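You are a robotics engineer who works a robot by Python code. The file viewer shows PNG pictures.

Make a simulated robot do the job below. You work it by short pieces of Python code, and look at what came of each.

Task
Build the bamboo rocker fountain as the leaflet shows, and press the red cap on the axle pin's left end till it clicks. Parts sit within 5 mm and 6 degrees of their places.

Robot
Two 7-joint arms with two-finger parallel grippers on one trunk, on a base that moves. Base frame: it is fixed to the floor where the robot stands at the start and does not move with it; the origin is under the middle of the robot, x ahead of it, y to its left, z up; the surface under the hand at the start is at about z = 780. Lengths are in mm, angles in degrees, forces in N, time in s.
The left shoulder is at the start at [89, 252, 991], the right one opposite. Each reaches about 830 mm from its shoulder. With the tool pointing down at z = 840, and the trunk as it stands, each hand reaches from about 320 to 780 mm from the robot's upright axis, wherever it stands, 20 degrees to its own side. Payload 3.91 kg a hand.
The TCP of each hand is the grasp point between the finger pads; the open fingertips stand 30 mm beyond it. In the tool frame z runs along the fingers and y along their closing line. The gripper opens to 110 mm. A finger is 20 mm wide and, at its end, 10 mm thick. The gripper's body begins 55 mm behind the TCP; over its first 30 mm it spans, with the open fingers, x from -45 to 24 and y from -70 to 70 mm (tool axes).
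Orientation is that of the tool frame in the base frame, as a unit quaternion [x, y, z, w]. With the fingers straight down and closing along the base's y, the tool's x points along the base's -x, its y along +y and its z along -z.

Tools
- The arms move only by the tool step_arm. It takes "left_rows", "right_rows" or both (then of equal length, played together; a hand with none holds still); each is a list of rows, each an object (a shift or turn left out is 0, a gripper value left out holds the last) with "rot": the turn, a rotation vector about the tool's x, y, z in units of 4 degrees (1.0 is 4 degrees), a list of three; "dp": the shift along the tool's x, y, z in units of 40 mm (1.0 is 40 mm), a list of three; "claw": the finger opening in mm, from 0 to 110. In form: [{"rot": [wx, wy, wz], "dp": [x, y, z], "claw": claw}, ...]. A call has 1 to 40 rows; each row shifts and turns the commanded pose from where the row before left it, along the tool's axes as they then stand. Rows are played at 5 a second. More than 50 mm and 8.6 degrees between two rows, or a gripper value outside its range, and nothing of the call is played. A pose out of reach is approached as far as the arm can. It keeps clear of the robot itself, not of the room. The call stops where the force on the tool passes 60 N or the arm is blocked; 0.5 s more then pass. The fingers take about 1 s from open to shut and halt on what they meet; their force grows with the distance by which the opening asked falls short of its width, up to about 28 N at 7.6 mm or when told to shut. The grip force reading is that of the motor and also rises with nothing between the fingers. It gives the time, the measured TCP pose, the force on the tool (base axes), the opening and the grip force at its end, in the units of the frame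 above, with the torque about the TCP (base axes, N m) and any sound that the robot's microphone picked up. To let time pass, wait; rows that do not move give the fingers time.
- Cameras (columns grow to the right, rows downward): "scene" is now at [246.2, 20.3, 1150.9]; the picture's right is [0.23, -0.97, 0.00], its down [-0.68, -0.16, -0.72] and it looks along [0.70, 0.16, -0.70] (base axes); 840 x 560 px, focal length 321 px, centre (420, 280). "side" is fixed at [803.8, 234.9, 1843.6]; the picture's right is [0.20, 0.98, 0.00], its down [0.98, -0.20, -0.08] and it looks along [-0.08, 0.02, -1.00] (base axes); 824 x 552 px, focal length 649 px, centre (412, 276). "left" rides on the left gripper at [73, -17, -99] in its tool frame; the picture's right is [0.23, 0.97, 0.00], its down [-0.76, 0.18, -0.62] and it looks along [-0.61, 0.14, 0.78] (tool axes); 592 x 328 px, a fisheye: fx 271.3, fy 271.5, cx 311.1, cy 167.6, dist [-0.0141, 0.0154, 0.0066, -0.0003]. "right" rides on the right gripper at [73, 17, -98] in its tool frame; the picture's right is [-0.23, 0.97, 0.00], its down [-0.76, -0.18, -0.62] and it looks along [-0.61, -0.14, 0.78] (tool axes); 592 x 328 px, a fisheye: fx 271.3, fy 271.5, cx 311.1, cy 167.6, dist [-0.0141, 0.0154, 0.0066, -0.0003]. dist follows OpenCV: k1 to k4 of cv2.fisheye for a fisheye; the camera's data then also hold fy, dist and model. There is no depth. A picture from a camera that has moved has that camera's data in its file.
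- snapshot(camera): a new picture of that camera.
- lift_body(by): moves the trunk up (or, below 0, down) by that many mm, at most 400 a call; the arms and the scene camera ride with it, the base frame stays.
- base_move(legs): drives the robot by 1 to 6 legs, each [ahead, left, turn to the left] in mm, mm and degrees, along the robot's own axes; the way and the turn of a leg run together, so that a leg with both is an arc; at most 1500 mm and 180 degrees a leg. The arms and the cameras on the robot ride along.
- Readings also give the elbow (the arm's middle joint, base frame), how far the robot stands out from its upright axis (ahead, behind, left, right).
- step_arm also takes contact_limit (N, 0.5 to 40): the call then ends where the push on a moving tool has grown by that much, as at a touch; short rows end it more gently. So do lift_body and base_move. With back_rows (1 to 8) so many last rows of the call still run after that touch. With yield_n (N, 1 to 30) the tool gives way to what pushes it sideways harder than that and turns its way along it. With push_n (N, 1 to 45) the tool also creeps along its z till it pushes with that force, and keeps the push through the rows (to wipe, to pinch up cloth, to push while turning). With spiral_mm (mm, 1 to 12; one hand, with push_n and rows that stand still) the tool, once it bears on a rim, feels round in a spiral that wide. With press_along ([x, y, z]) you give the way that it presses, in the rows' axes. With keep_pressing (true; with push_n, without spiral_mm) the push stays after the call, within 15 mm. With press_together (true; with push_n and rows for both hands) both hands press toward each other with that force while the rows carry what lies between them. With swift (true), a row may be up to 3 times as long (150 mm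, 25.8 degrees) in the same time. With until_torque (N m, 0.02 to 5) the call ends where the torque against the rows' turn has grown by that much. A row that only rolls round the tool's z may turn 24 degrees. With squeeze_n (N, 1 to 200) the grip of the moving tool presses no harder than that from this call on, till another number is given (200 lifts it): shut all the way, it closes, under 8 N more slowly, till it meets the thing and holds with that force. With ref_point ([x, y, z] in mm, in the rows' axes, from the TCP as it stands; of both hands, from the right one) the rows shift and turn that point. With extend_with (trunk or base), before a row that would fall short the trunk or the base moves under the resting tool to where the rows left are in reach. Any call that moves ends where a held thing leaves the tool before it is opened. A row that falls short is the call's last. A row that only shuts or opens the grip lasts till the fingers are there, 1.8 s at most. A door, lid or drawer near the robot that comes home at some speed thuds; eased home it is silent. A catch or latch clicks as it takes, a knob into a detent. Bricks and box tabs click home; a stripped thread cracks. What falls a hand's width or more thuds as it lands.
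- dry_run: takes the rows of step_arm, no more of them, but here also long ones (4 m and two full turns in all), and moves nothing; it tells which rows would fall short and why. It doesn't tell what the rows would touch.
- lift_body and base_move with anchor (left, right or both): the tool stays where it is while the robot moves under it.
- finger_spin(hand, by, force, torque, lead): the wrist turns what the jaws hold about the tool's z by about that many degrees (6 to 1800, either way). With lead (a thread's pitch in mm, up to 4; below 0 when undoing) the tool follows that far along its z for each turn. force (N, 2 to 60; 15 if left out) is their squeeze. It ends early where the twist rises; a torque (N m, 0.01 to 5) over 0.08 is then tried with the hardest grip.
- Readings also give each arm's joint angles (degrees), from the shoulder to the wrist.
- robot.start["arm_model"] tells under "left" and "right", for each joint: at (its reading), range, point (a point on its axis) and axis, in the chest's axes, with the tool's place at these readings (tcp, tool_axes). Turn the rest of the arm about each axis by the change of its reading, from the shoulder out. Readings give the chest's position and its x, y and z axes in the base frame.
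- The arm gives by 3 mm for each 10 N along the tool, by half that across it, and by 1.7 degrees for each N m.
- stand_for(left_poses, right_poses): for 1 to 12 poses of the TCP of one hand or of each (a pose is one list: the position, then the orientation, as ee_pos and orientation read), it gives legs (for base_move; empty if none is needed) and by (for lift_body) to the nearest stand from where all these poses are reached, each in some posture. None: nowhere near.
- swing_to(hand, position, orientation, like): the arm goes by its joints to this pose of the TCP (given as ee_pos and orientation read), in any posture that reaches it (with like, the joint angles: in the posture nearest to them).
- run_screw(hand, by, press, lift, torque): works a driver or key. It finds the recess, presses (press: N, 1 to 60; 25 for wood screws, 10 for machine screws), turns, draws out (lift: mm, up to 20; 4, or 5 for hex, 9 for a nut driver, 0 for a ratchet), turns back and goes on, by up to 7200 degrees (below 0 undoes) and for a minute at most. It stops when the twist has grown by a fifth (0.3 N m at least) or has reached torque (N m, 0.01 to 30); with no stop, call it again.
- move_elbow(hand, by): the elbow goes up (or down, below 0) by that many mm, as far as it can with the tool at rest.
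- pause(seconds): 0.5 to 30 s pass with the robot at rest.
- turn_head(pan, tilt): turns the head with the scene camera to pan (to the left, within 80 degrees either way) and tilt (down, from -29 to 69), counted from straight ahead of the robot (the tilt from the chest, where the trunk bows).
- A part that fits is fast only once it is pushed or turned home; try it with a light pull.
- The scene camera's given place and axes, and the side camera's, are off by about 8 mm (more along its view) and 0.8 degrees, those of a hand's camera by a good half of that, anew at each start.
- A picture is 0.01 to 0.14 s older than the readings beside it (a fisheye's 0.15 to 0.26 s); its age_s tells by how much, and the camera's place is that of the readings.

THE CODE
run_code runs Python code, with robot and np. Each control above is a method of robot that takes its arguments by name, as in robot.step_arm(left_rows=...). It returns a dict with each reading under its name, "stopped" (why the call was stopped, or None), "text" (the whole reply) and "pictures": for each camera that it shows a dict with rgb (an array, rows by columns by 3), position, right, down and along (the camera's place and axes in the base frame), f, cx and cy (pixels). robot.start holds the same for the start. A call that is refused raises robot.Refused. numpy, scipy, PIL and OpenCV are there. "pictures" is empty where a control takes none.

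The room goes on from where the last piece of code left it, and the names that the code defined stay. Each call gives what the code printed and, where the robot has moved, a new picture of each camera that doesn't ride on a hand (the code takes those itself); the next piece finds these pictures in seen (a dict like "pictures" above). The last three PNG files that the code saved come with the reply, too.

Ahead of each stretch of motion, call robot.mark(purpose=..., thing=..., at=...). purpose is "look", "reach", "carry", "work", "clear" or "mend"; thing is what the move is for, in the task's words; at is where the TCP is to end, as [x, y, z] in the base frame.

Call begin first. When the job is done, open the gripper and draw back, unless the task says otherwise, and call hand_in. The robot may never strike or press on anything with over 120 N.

Request:
begin()

```text
The code runs in /workdir/runs/start0.
time: 0.0
left_ee_pos: [470.8, 290.6, 1080.2]
left_orientation: [-0.001, 1.0, 0.0, 0.0]
left_wrist_force: [0.2, -0.8, 0.9]
left_ft_torque: [0.01, 0.0, -0.01]
left_grip_width: 110.0
left_grip_force: 0.1
left_joint angles: [13.4, 138.9, 44.4, 95.9, 135.0, -94.3, 36.5]
left_elbow: [212.2, 455.0, 1230.0]
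right_ee_pos: [505.7, -88.7, 1067.9]
right_orientation: [0.0, 1.0, 0.0, 0.0]
right_wrist_force: [1.5, -0.4, 0.0]
right_ft_torque: [0.0, -0.05, 0.0]
right_grip_width: 110.1
right_grip_force: 0.1
right_joint angles: [147.8, 19.6, -73.4, 82.5, -71.0, 115.2, -109.8]
right_elbow: [390.2, -337.4, 1120.9]
trunk travel left (down, up): [-250.0, 264.0]
robot x, y, heading: [-3.0, -1.6, 0.1]
stands out: [554.0, 321.0, 537.0, 411.0]
chest position: [73.2, -0.4, 1002.2]
chest axes: [[0.8068, 0.0, -0.5908], [0.0, 1.0, 0.0], [0.5908, 0.0, 0.8068]]
head pan, tilt: [13.1, 44.3]
at 0 s; pictures: scene, side
```

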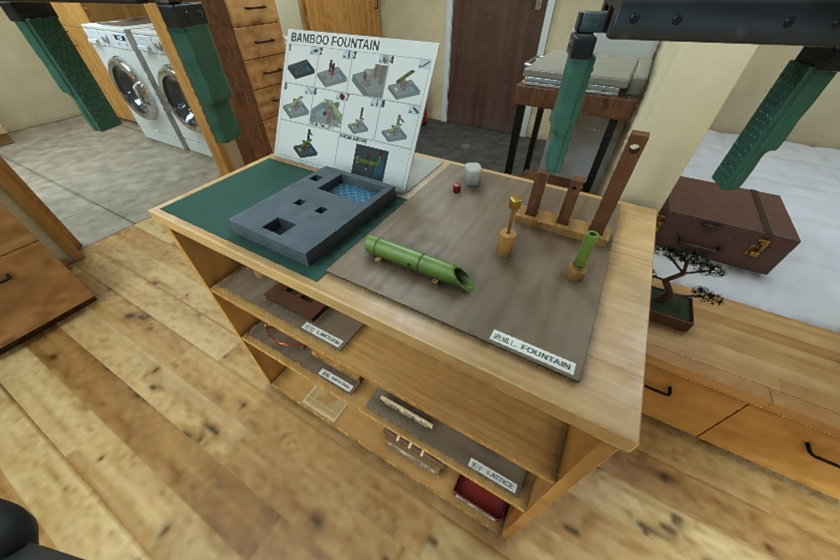

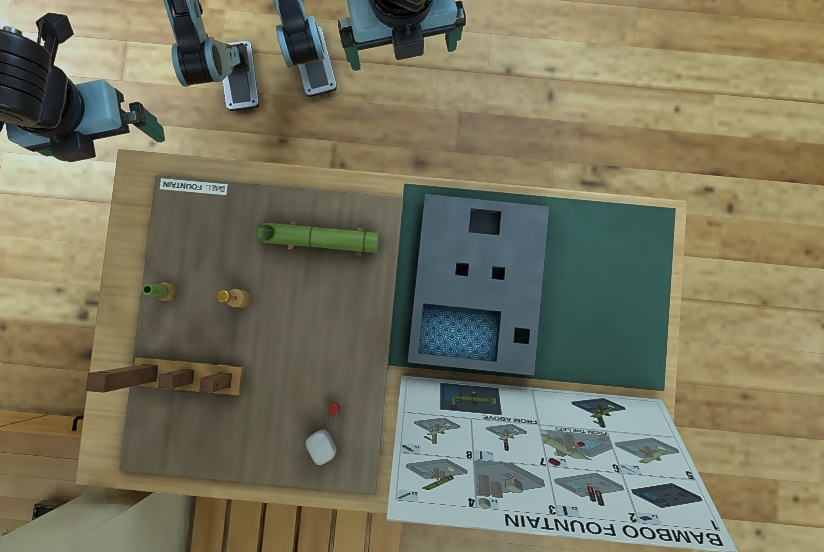

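```python
from PIL import Image
import os, json
print(robot.start.keys())
P=robot.start['pictures']
for k,v in P.items():
    print(k,{a:(b if a!='rgb' else b.shape) for a,b in v.items()})
def crop(rgb,box,s,name):
    im=Image.fromarray(rgb).crop(box); im=im.resize((int(im.width*s),int(im.height*s)),Image.LANCZOS); im.save(name); return im
crop(P['scene']['rgb'],(260,20,450,200),6,'a.png')
im=Image.fromarray(P['side']['rgb']).crop((380,365,740,552)).rotate(180); im=im.resize((im.width*4,im.height*4),Image.LANCZOS); im.save('b.png')
print(json.dumps(robot.start['arm_model'])[:4000])
print([m for m in dir(robot) if not m.startswith('_')])
```

```text
dict_keys(['stopped', 'text', 'time', 'left_ee_pos', 'left_orientation', 'left_wrist_force', 'left_ft_torque', 'left_grip_width', 'left_grip_force', 'left_joint angles', 'left_elbow', 'right_ee_pos', 'right_orientation', 'right_wrist_force', 'right_ft_torque', 'right_grip_width', 'right_grip_force', 'right_joint angles', 'right_elbow', 'trunk travel left (down, up)', 'robot x, y, heading', 'stands out', 'chest position', 'chest axes', 'head pan, tilt', 'pictures', 'arm_model'])
scene {'position': array([ 246.2,   20.3, 1150.9]), 'right': array([ 0.2261, -0.9741,  0.    ]), 'down': array([-0.6805, -0.158 , -0.7155]), 'along': array([ 0.697 ,  0.1618, -0.6986]), 'f': 320.6, 'cx': 420.0, 'cy': 280.0, 'age_s': 0.05, 'rgb': (560, 840, 3)}
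right {'position': array([ 431.6,  -69.9, 1165.8]), 'right': array([ 0.2278,  0.9737, -0.    ]), 'down': array([ 0.7616, -0.1782,  0.623 ]), 'along': array([ 0.6066, -0.1419, -0.7822]), 'f': 271.3, 'cx': 311.1, 'cy': 167.6, 'fy': 271.5, 'dist': array([-0.0141,  0.0154,  0.0066, -0.0003]), 'model': 'fisheye', 'age_s': 0.206, 'rgb': (328, 592, 3)}
left {'position': array([ 396.4,  274.4, 1179.2]), 'right': array([-2.296e-01,  9.733e-01, -7.000e-04]), 'down': array([0.7608, 0.1799, 0.6235]), 'along': array([ 0.6071,  0.1426, -0.7817]), 'f': 271.3, 'cx': 311.1, 'cy': 167.6, 'fy': 271.5, 'dist': array([-0.0141,  0.0154,  0.0066, -0.0003]), 'model': 'fisheye', 'age_s': 0.152, 'rgb': (328, 592, 3)}
side {'position': array([ 803.8,  234.9, 1843.6]), 'right': array([0.1967, 0.9805, 0.    ]), 'down': array([ 0.9776, -0.1961, -0.077 ]), 'along': array([-0.0755,  0.0151, -0.997 ]), 'f': 649.2, 'cx': 412.0, 'cy': 276.0, 'age_s': 0.045, 'rgb': (552, 824, 3)}
{"left": {"at": [13.36, 138.85, 44.42, 95.86, 135.05, -94.33, 36.47], "range": [[-66.0, 170.0], [-23.0, 147.0], [-147.0, 147.0], [2.0, 144.0], [-164.0, 164.0], [-115.0, 115.0], [-172.0, 172.0]], "point": [[20.0, 182.0, 0.0], [20.0, 252.0, 0.0], [2.6, 317.7, 73.1], [-20.2, 455.2, 262.2], [35.7, 415.1, 338.6], [161.7, 291.5, 450.3], [194.1, 291.5, 405.9]], "axis": [[0.0, -1.0, 0.0], [0.973, 0.0, 0.231], [0.1739, -0.658, -0.7326], [0.7896, 0.5378, -0.2956], [-0.6032, 0.5915, -0.5351], [-0.479, -0.805, -0.35], [-0.5905, 0.0004, 0.8071]], "slides": [false, false, false, false, false, false, false], "tcp": [273.9, 291.4, 297.0], "tool_axes": [[-0.8071, -0.0015, -0.5905], [-0.001, 1.0, -0.0013], [0.5905, -0.0004, -0.8071]]}, "right": {"at": [147.84, 19.57, -73.45, 82.48, -71.04, 115.16, -109.77], "range": [[-66.0, 170.0], [-23.0, 147.0],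 [-147.0, 147.0], [2.0, 144.0], [-164.0, 164.0], [-115.0, 115.0], [-172.0, 172.0]], "point": [[20.0, -182.0, 0.0], [20.0, -252.0, 0.0], [70.1, -285.4, 79.6], [184.8, -336.4, 278.2], [199.6, -266.2, 351.8], [198.7, -88.3, 461.3], [231.2, -88.3, 416.9]], "axis": [[0.0, -1.0, 0.0], [0.8466, 0.0, -0.5323], [0.5015, -0.335, 0.7977], [-0.8623, -0.2684, 0.4294], [-0.004, 0.8516, 0.5242], [-0.7591, 0.3386, -0.5559], [0.5909, 0.0002, -0.8067]], "slides": [false, false, false, false, false, false, false], "tcp": [311.0, -88.3, 308.0], "tool_axes": [[-0.8067, 0.0004, -0.5909], [0.0002, 1.0, 0.0004], [0.5909, 0.0002, -0.8067]]}}
['Refused', 'start']
at 0 s; pictures: a.png, b.png
```

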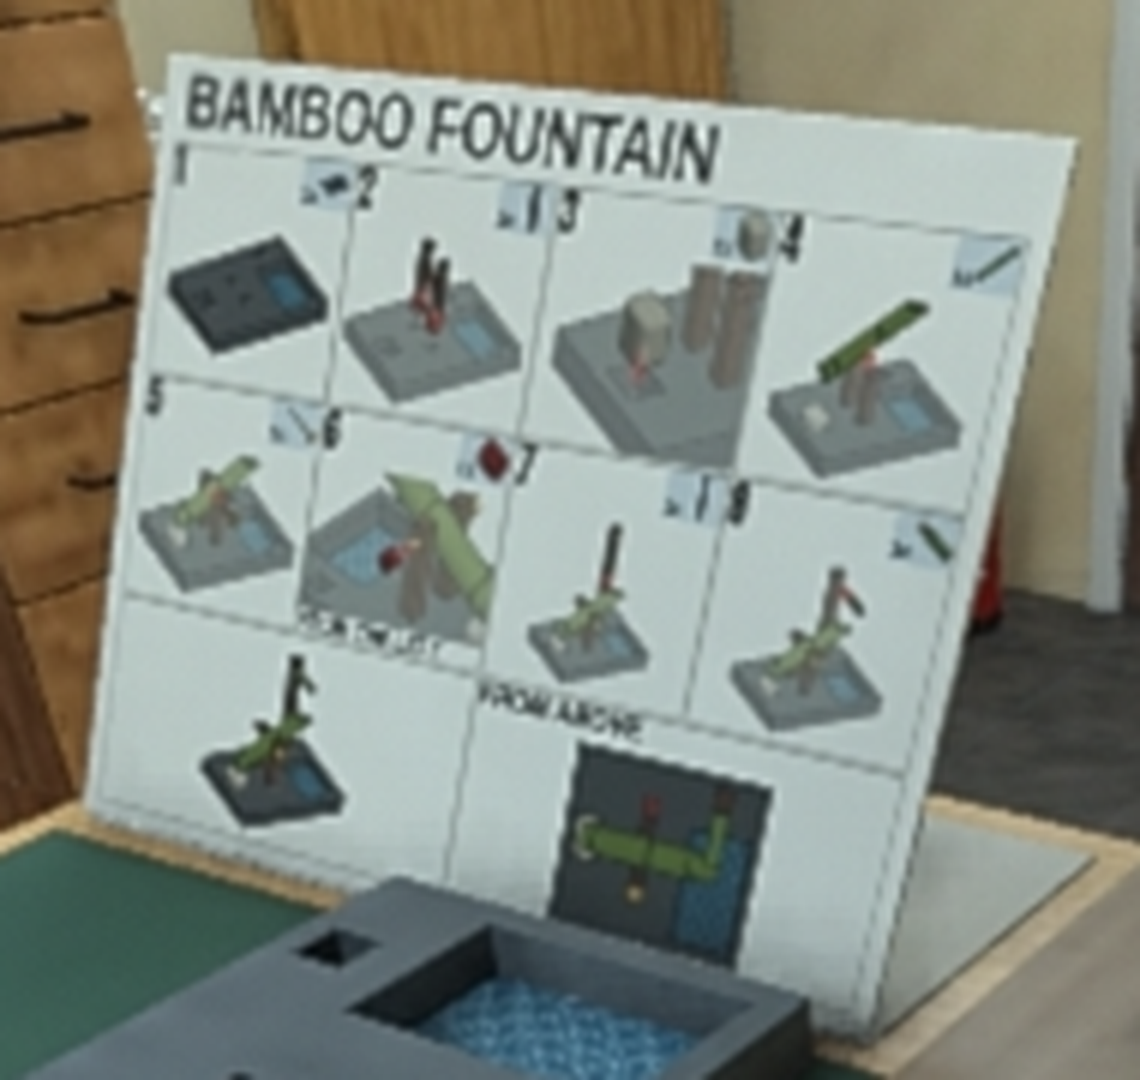

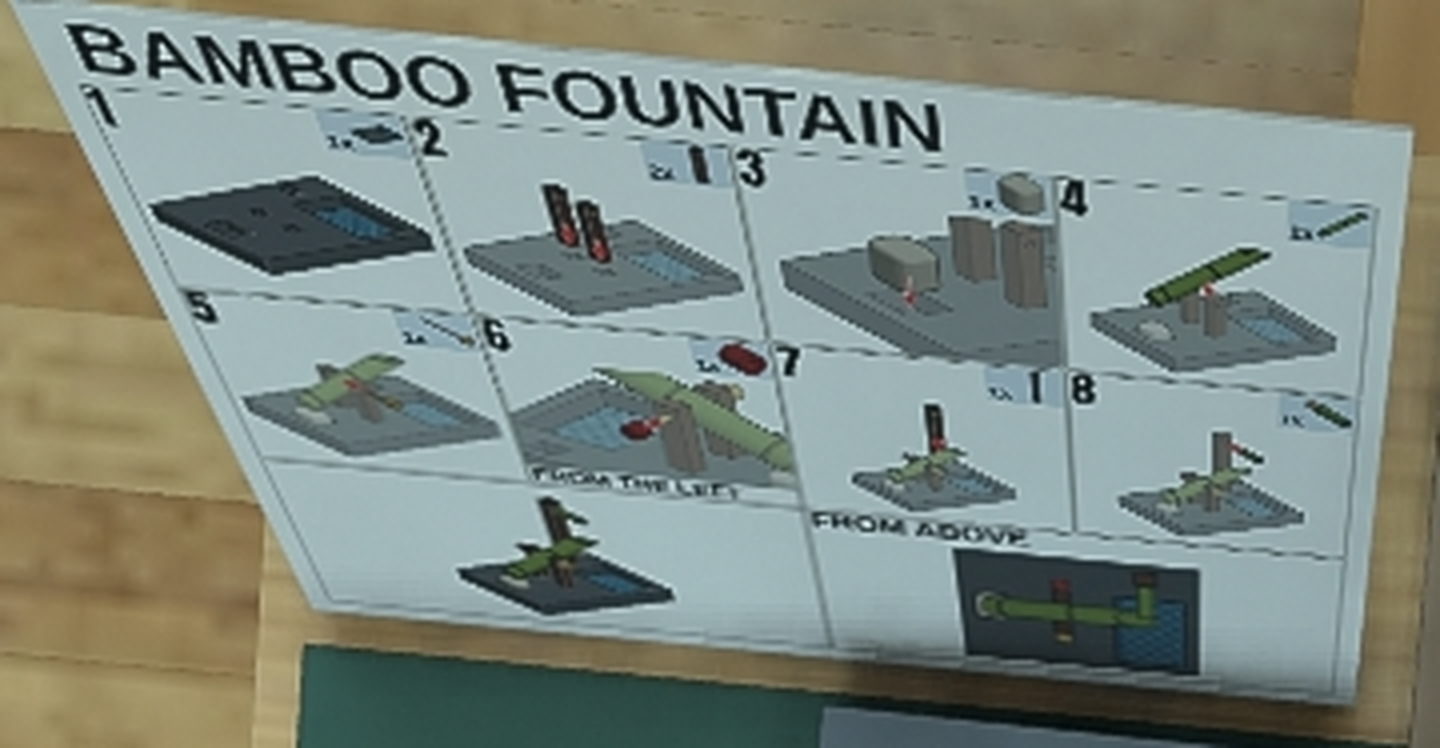

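```python
a=Image.fromarray(P['left']['rgb']).resize((1184,656),Image.LANCZOS); b=Image.fromarray(P['right']['rgb']).resize((1184,656),Image.LANCZOS)
c=Image.new('RGB',(1184,1312)); c.paste(a,(0,0)); c.paste(b,(0,656)); c.save('a.png')
crop(P['scene']['rgb'],(430,120,670,310),6,'b.png')
crop(P['side']['rgb'],(70,160,420,490),4,'c.png')
```

```text
at 0 s; pictures: a.png, b.png, c.png
```

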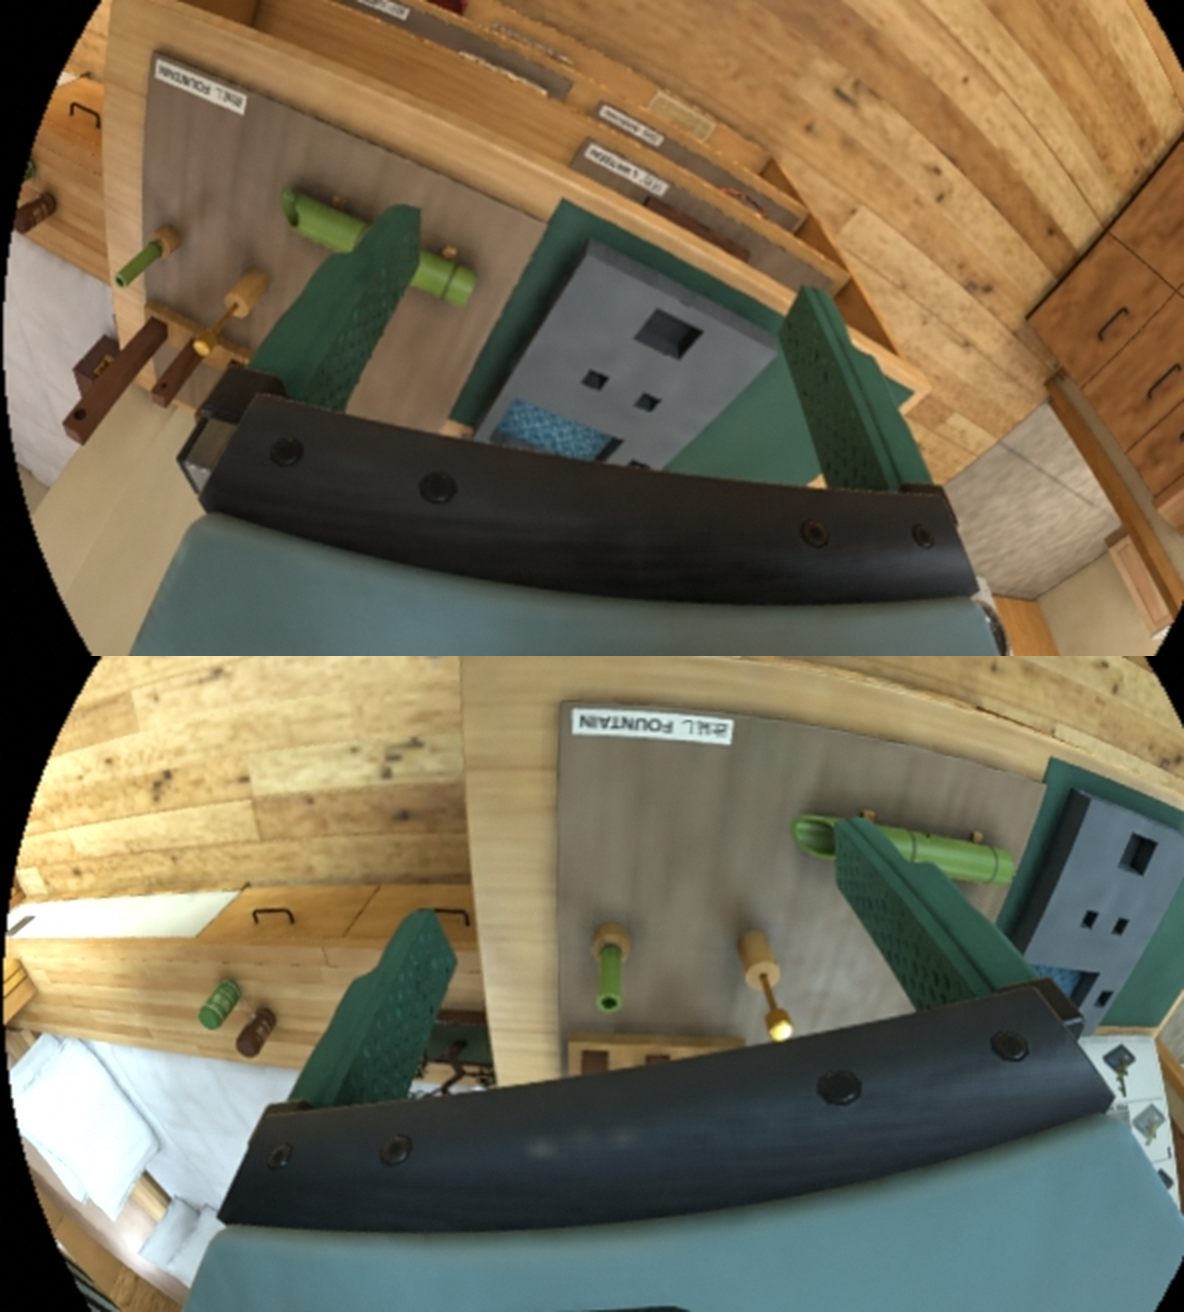

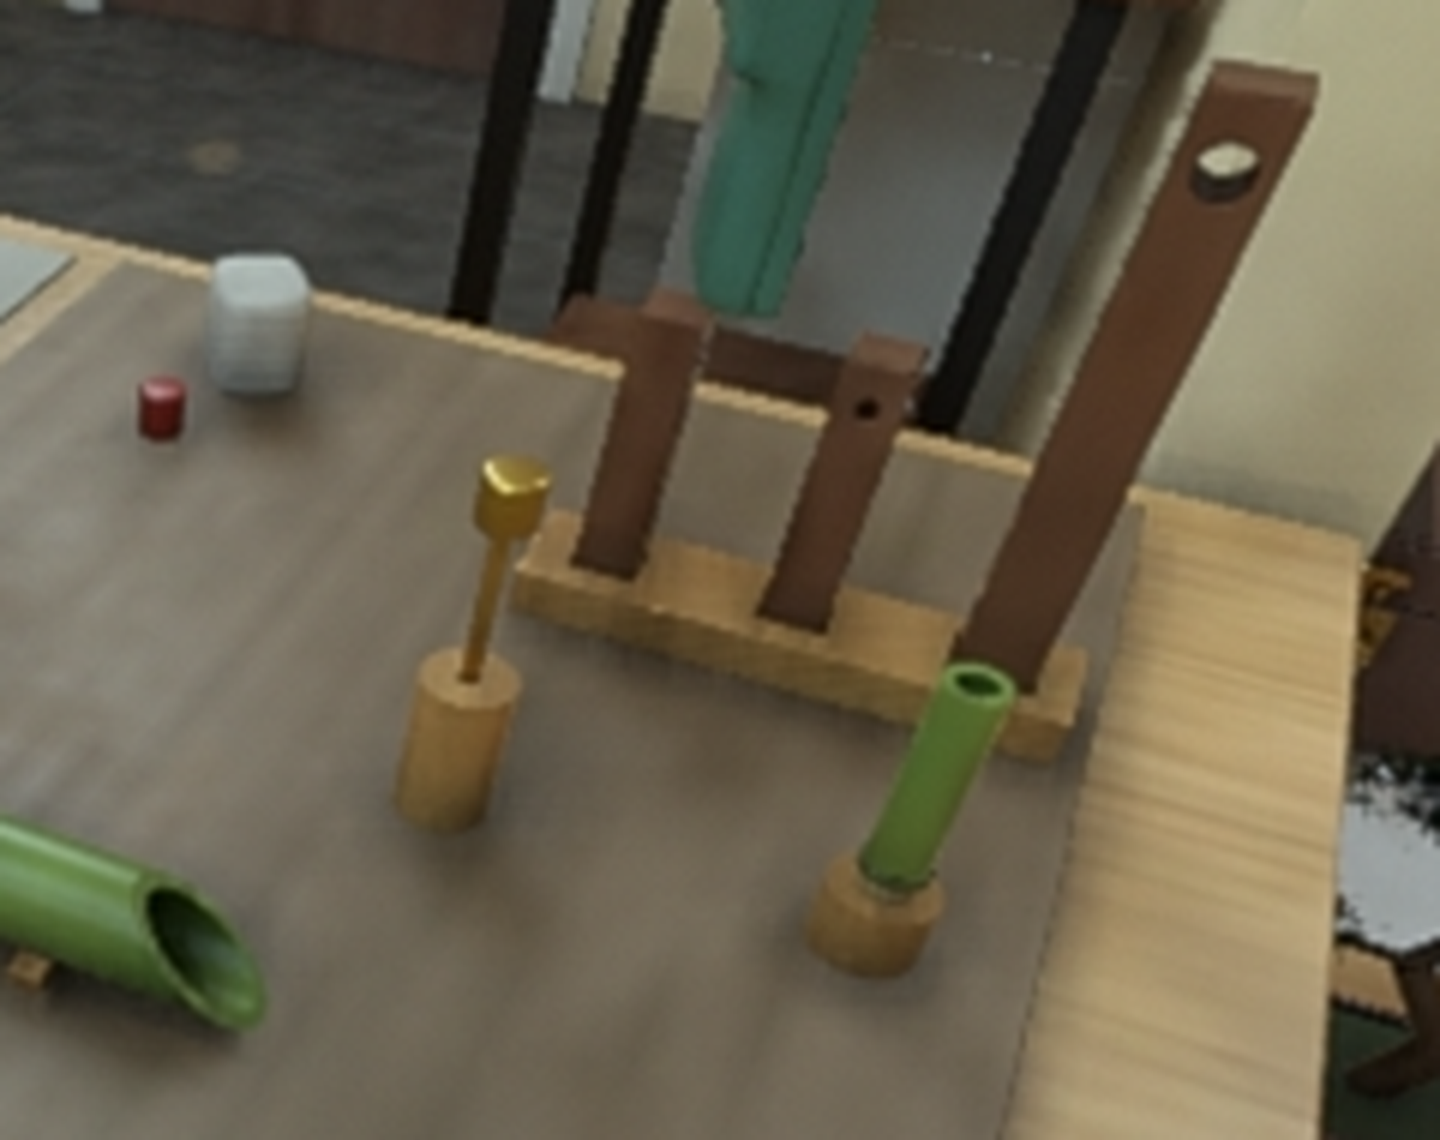

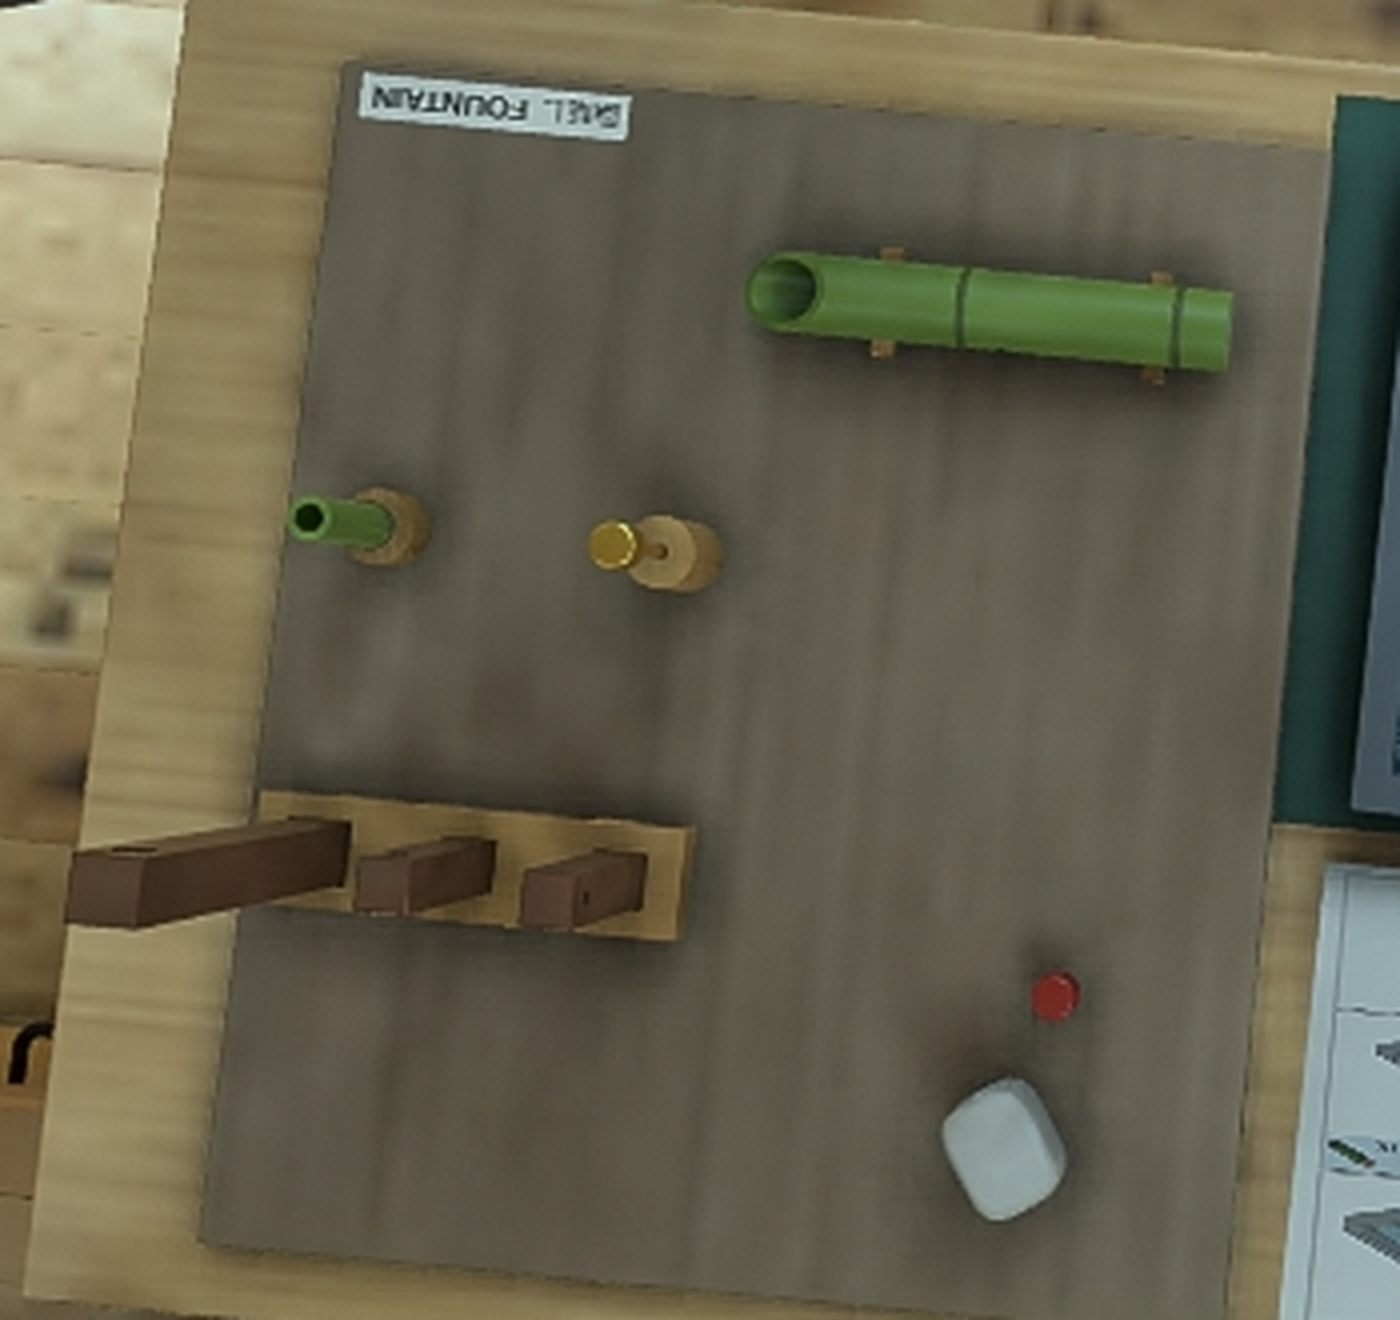

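```python
import cv2, pickle
from scipy.spatial.transform import Rotation as Rot
from scipy.optimize import least_squares
np.set_printoptions(precision=2,suppress=True,linewidth=160)
def camR(c): return np.array([c['right'],c['down'],c['along']],float).T
def proj(c,X):
    X=np.atleast_2d(np.array(X,float)); p=(X-np.array(c['position']))@camR(c)
    if c.get('model')=='fisheye':
        r=np.hypot(p[:,0],p[:,1]); th=np.arctan2(r,p[:,2]); k=c['dist']
        td=th*(1+k[0]*th**2+k[1]*th**4+k[2]*th**6+k[3]*th**8); s=td/np.maximum(r,1e-9)
        return np.stack([c['f']*p[:,0]*s+c['cx'],c['fy']*p[:,1]*s+c['cy']],1)
    return np.stack([c['f']*p[:,0]/p[:,2]+c['cx'],c['f']*p[:,1]/p[:,2]+c['cy']],1)
def ray(c,uv):
    u,v=uv
    if c.get('model')=='fisheye':
        x=(u-c['cx'])/c['f']; y=(v-c['cy'])/c['fy']; td=np.hypot(x,y); k=c['dist']; th=td
        for i in range(20):
            th=th-(th*(1+k[0]*th**2+k[1]*th**4+k[2]*th**6+k[3]*th**8)-td)/(1+3*k[0]*th**2+5*k[1]*th**4+7*k[2]*th**6+9*k[3]*th**8)
        d=np.array([x/max(td,1e-12)*np.sin(th),y/max(td,1e-12)*np.sin(th),np.cos(th)])
    else:
        d=np.array([(u-c['cx'])/c['f'],(v-c['cy'])/c['f'],1.])
    d=camR(c)@d; return d/np.linalg.norm(d)
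def onz(c,uv,z):
    d=ray(c,uv); o=np.array(c['position'],float); return o+d*(z-o[2])/d[2]
def tri(obs):
    A=np.zeros((3,3)); b=np.zeros(3)
    for c,uv in obs:
        d=ray(c,uv); M=np.eye(3)-np.outer(d,d); A+=M; b+=M@np.array(c['position'],float)
    X=np.linalg.solve(A,b); return X,[np.round(proj(c,X)[0]-np.array(uv),1) for c,uv in obs]
from PIL import ImageDraw
def gcrop(c,box,s,name=None,step=10,pts=None,gamma=1.0,lines=None):
    rgb=c['rgb'] if isinstance(c,dict) else c
    if gamma!=1: rgb=(255*(rgb/255.)**gamma).astype(np.uint8)
    im=Image.fromarray(rgb).crop(box); im=im.resize((int(im.width*s),int(im.height*s)),Image.BICUBIC); d=ImageDraw.Draw(im)
    # ticks: continuous pixel coords (pixel i spans i..i+1)
    if step:
        for x in range((box[0]//step+1)*step,box[2],step):
            d.line([((x-box[0])*s,0),((x-box[0])*s,6)],fill=(255,255,0)); d.text(((x-box[0])*s+2,6),str(x),fill=(255,255,0))
        for y in range((box[1]//step+1)*step,box[3],step):
            d.line([(0,(y-box[1])*s),(6,(y-box[1])*s)],fill=(255,255,0)); d.text((8,(y-box[1])*s-5),str(y),fill=(255,255,0))
    if pts is not None:
        for p in pts:
            x,y=(p[0]-box[0])*s,(p[1]-box[1])*s; d.line([(x-4,y),(x+4,y)],fill=(255,0,255)); d.line([(x,y-4),(x,y+4)],fill=(255,0,255))
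    if lines is not None:
        for L in lines:
            d.line([((p[0]-box[0])*s,(p[1]-box[1])*s) for p in L],fill=(255,0,255))
    if name: im.save(name)
    return im
gcrop(P['scene'],(220,155,420,285),7,'a.png',gamma=0.8)
gcrop(P['side'],(390,175,570,385),6,'b.png',gamma=0.8)
```

```text
at 0 s; pictures: a.png, b.png
```

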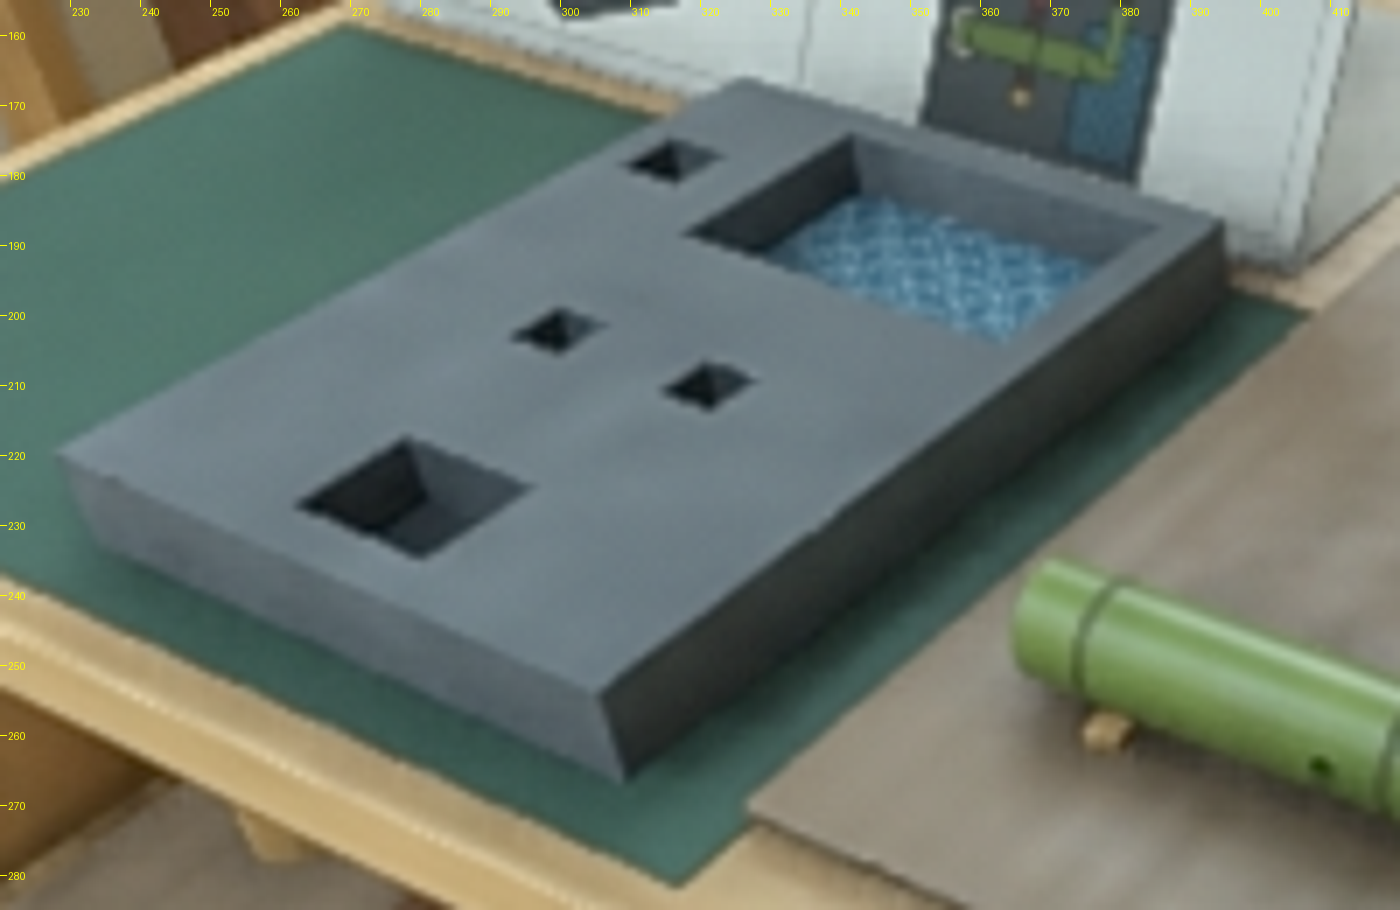

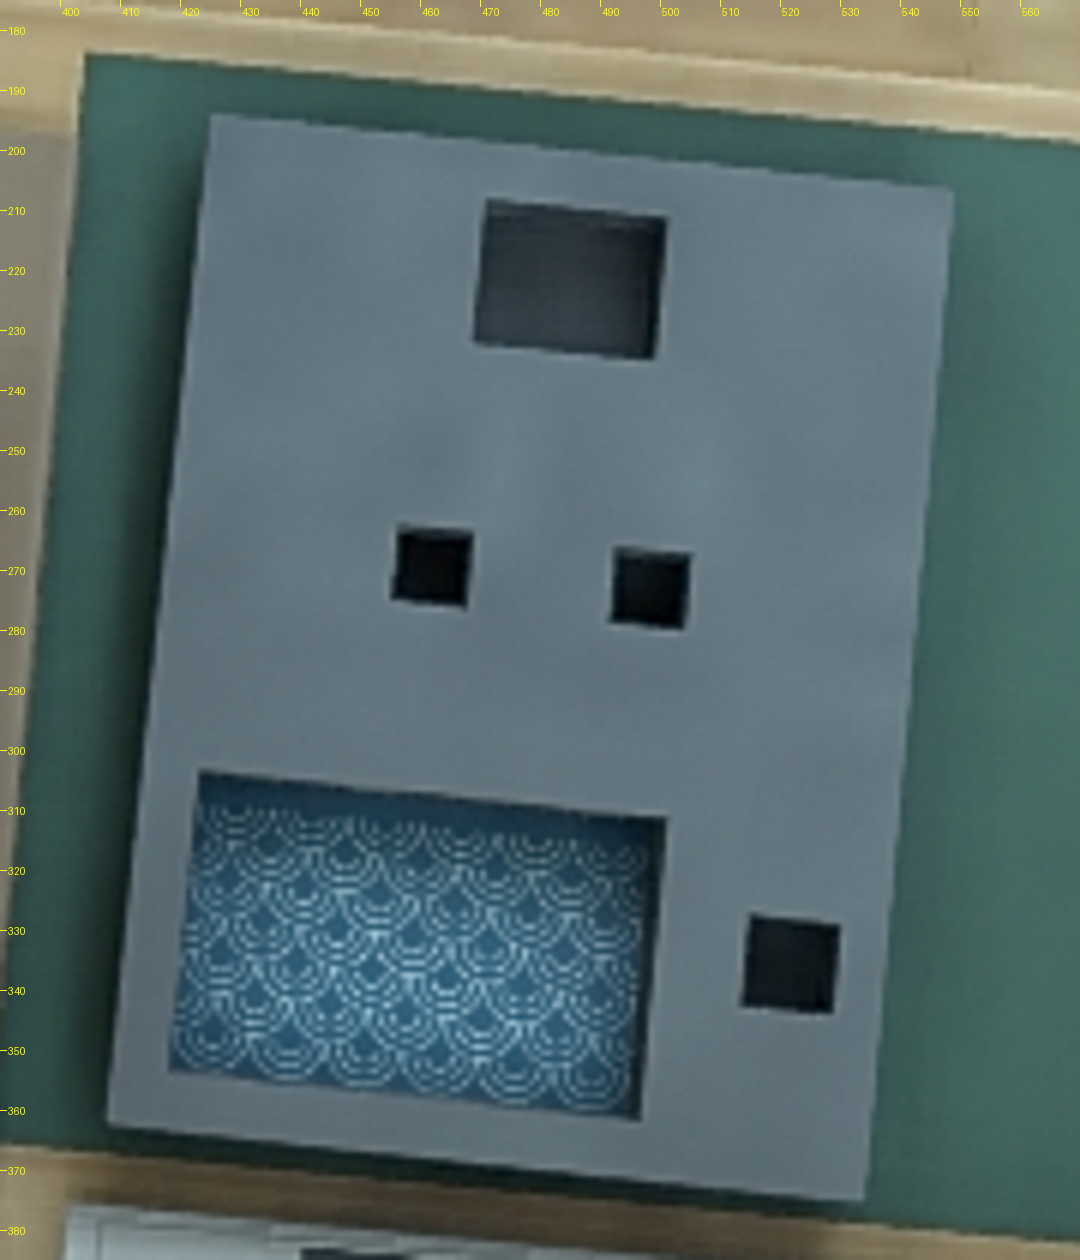

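```python
gcrop(P['left'],(215,90,415,245),7,'a.png',gamma=0.8)
gcrop(P['right'],(480,40,592,200),8,'b.png',gamma=0.8)
gcrop(P['right'],(265,10,535,220),5,'c.png',gamma=0.9)
```

```text
at 0 s; pictures: a.png, b.png, c.png
```

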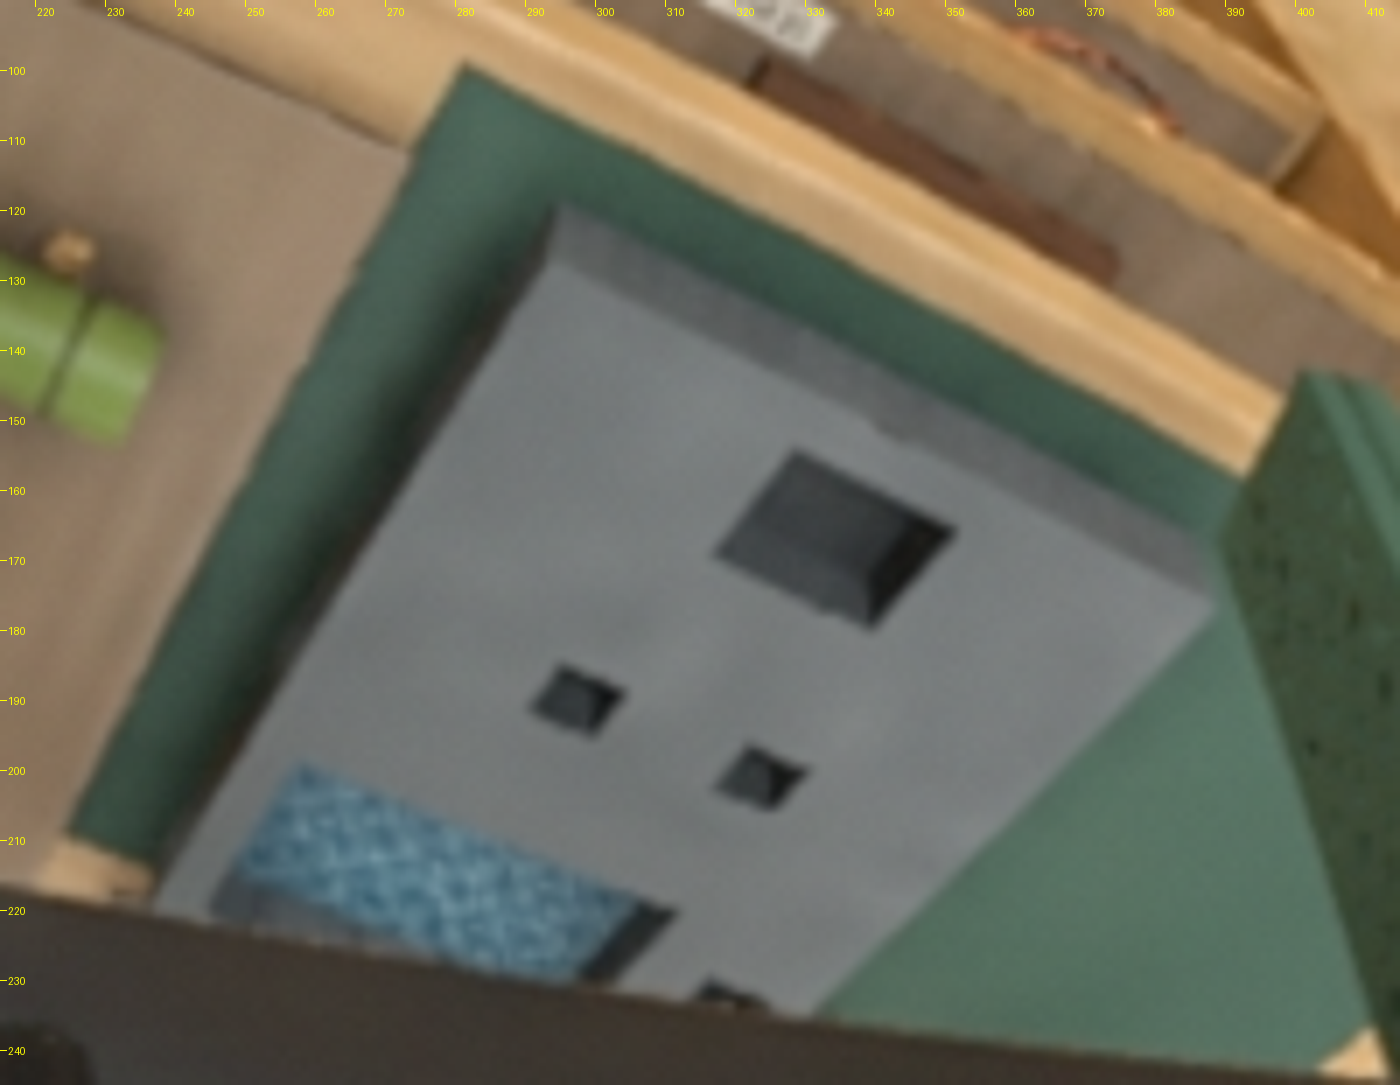

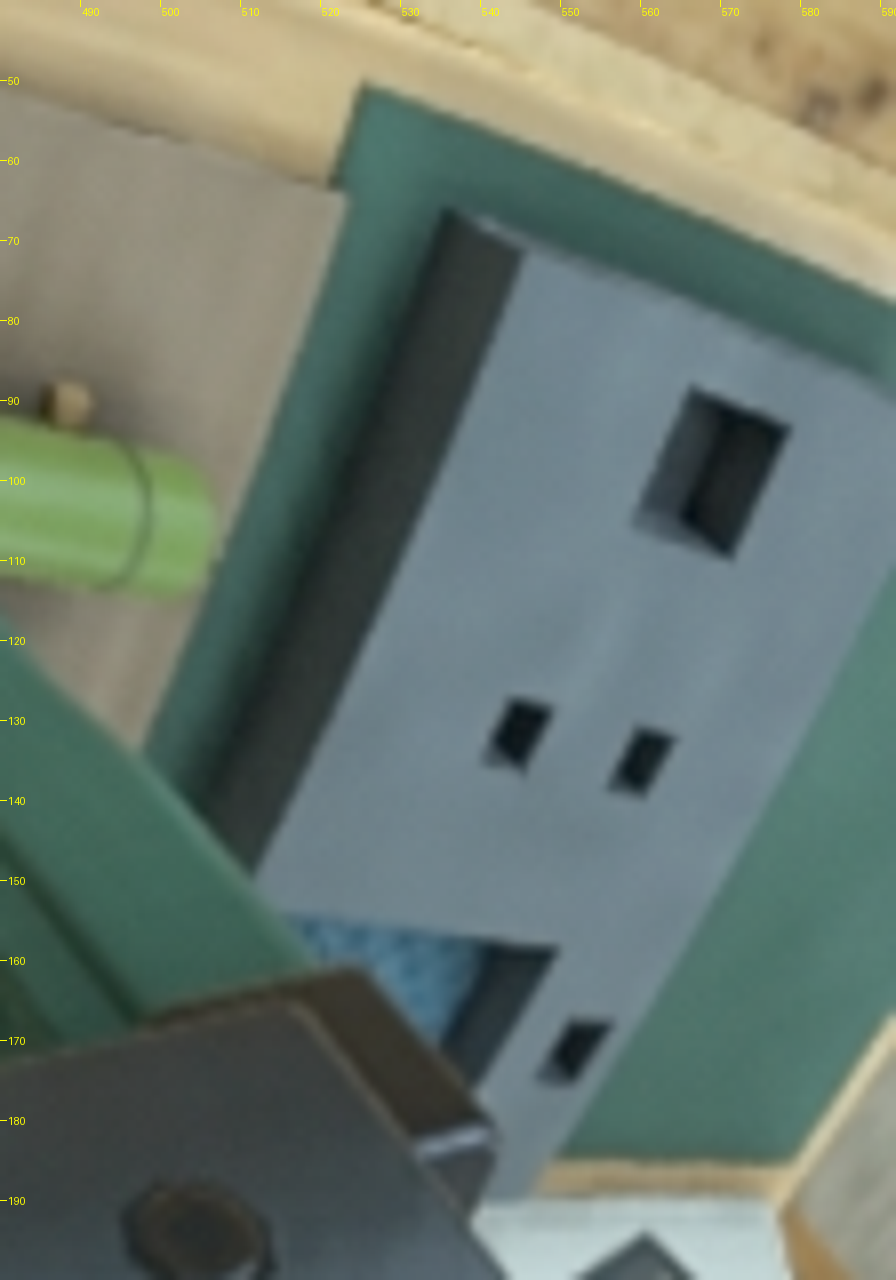

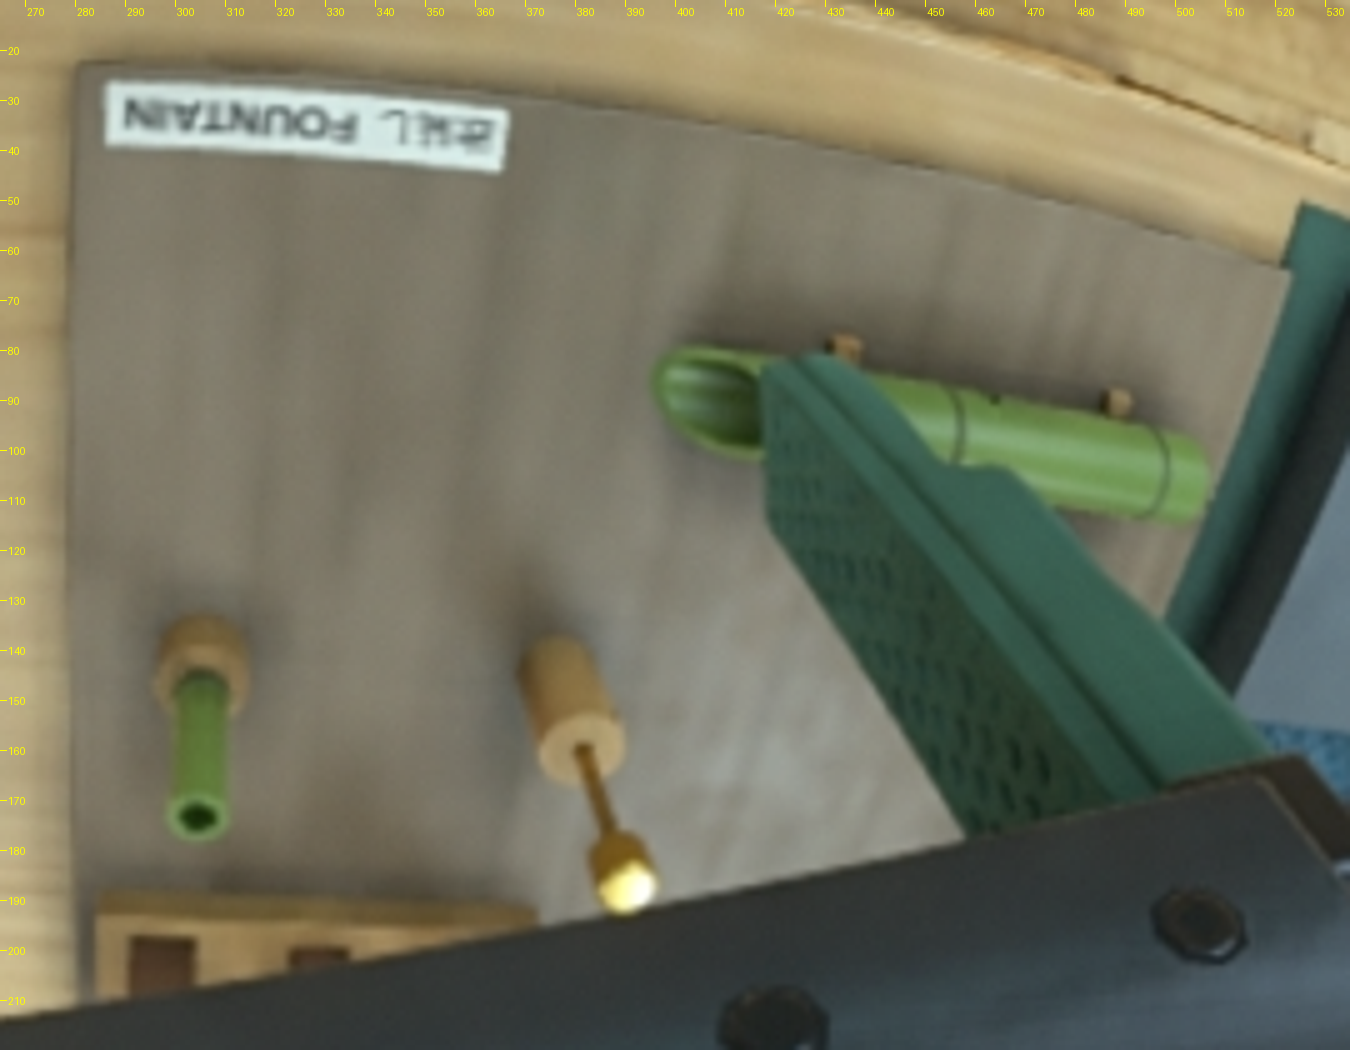

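```python
gcrop(P['scene'],(480,120,660,300),7,'a.png',gamma=0.8)
gcrop(P['side'],(80,265,260,405),8,'b.png',gamma=0.7)
gcrop(P['left'],(20,15,200,230),6,'c.png',gamma=0.8)
```

```text
at 0 s; pictures: a.png, b.png, c.png
```

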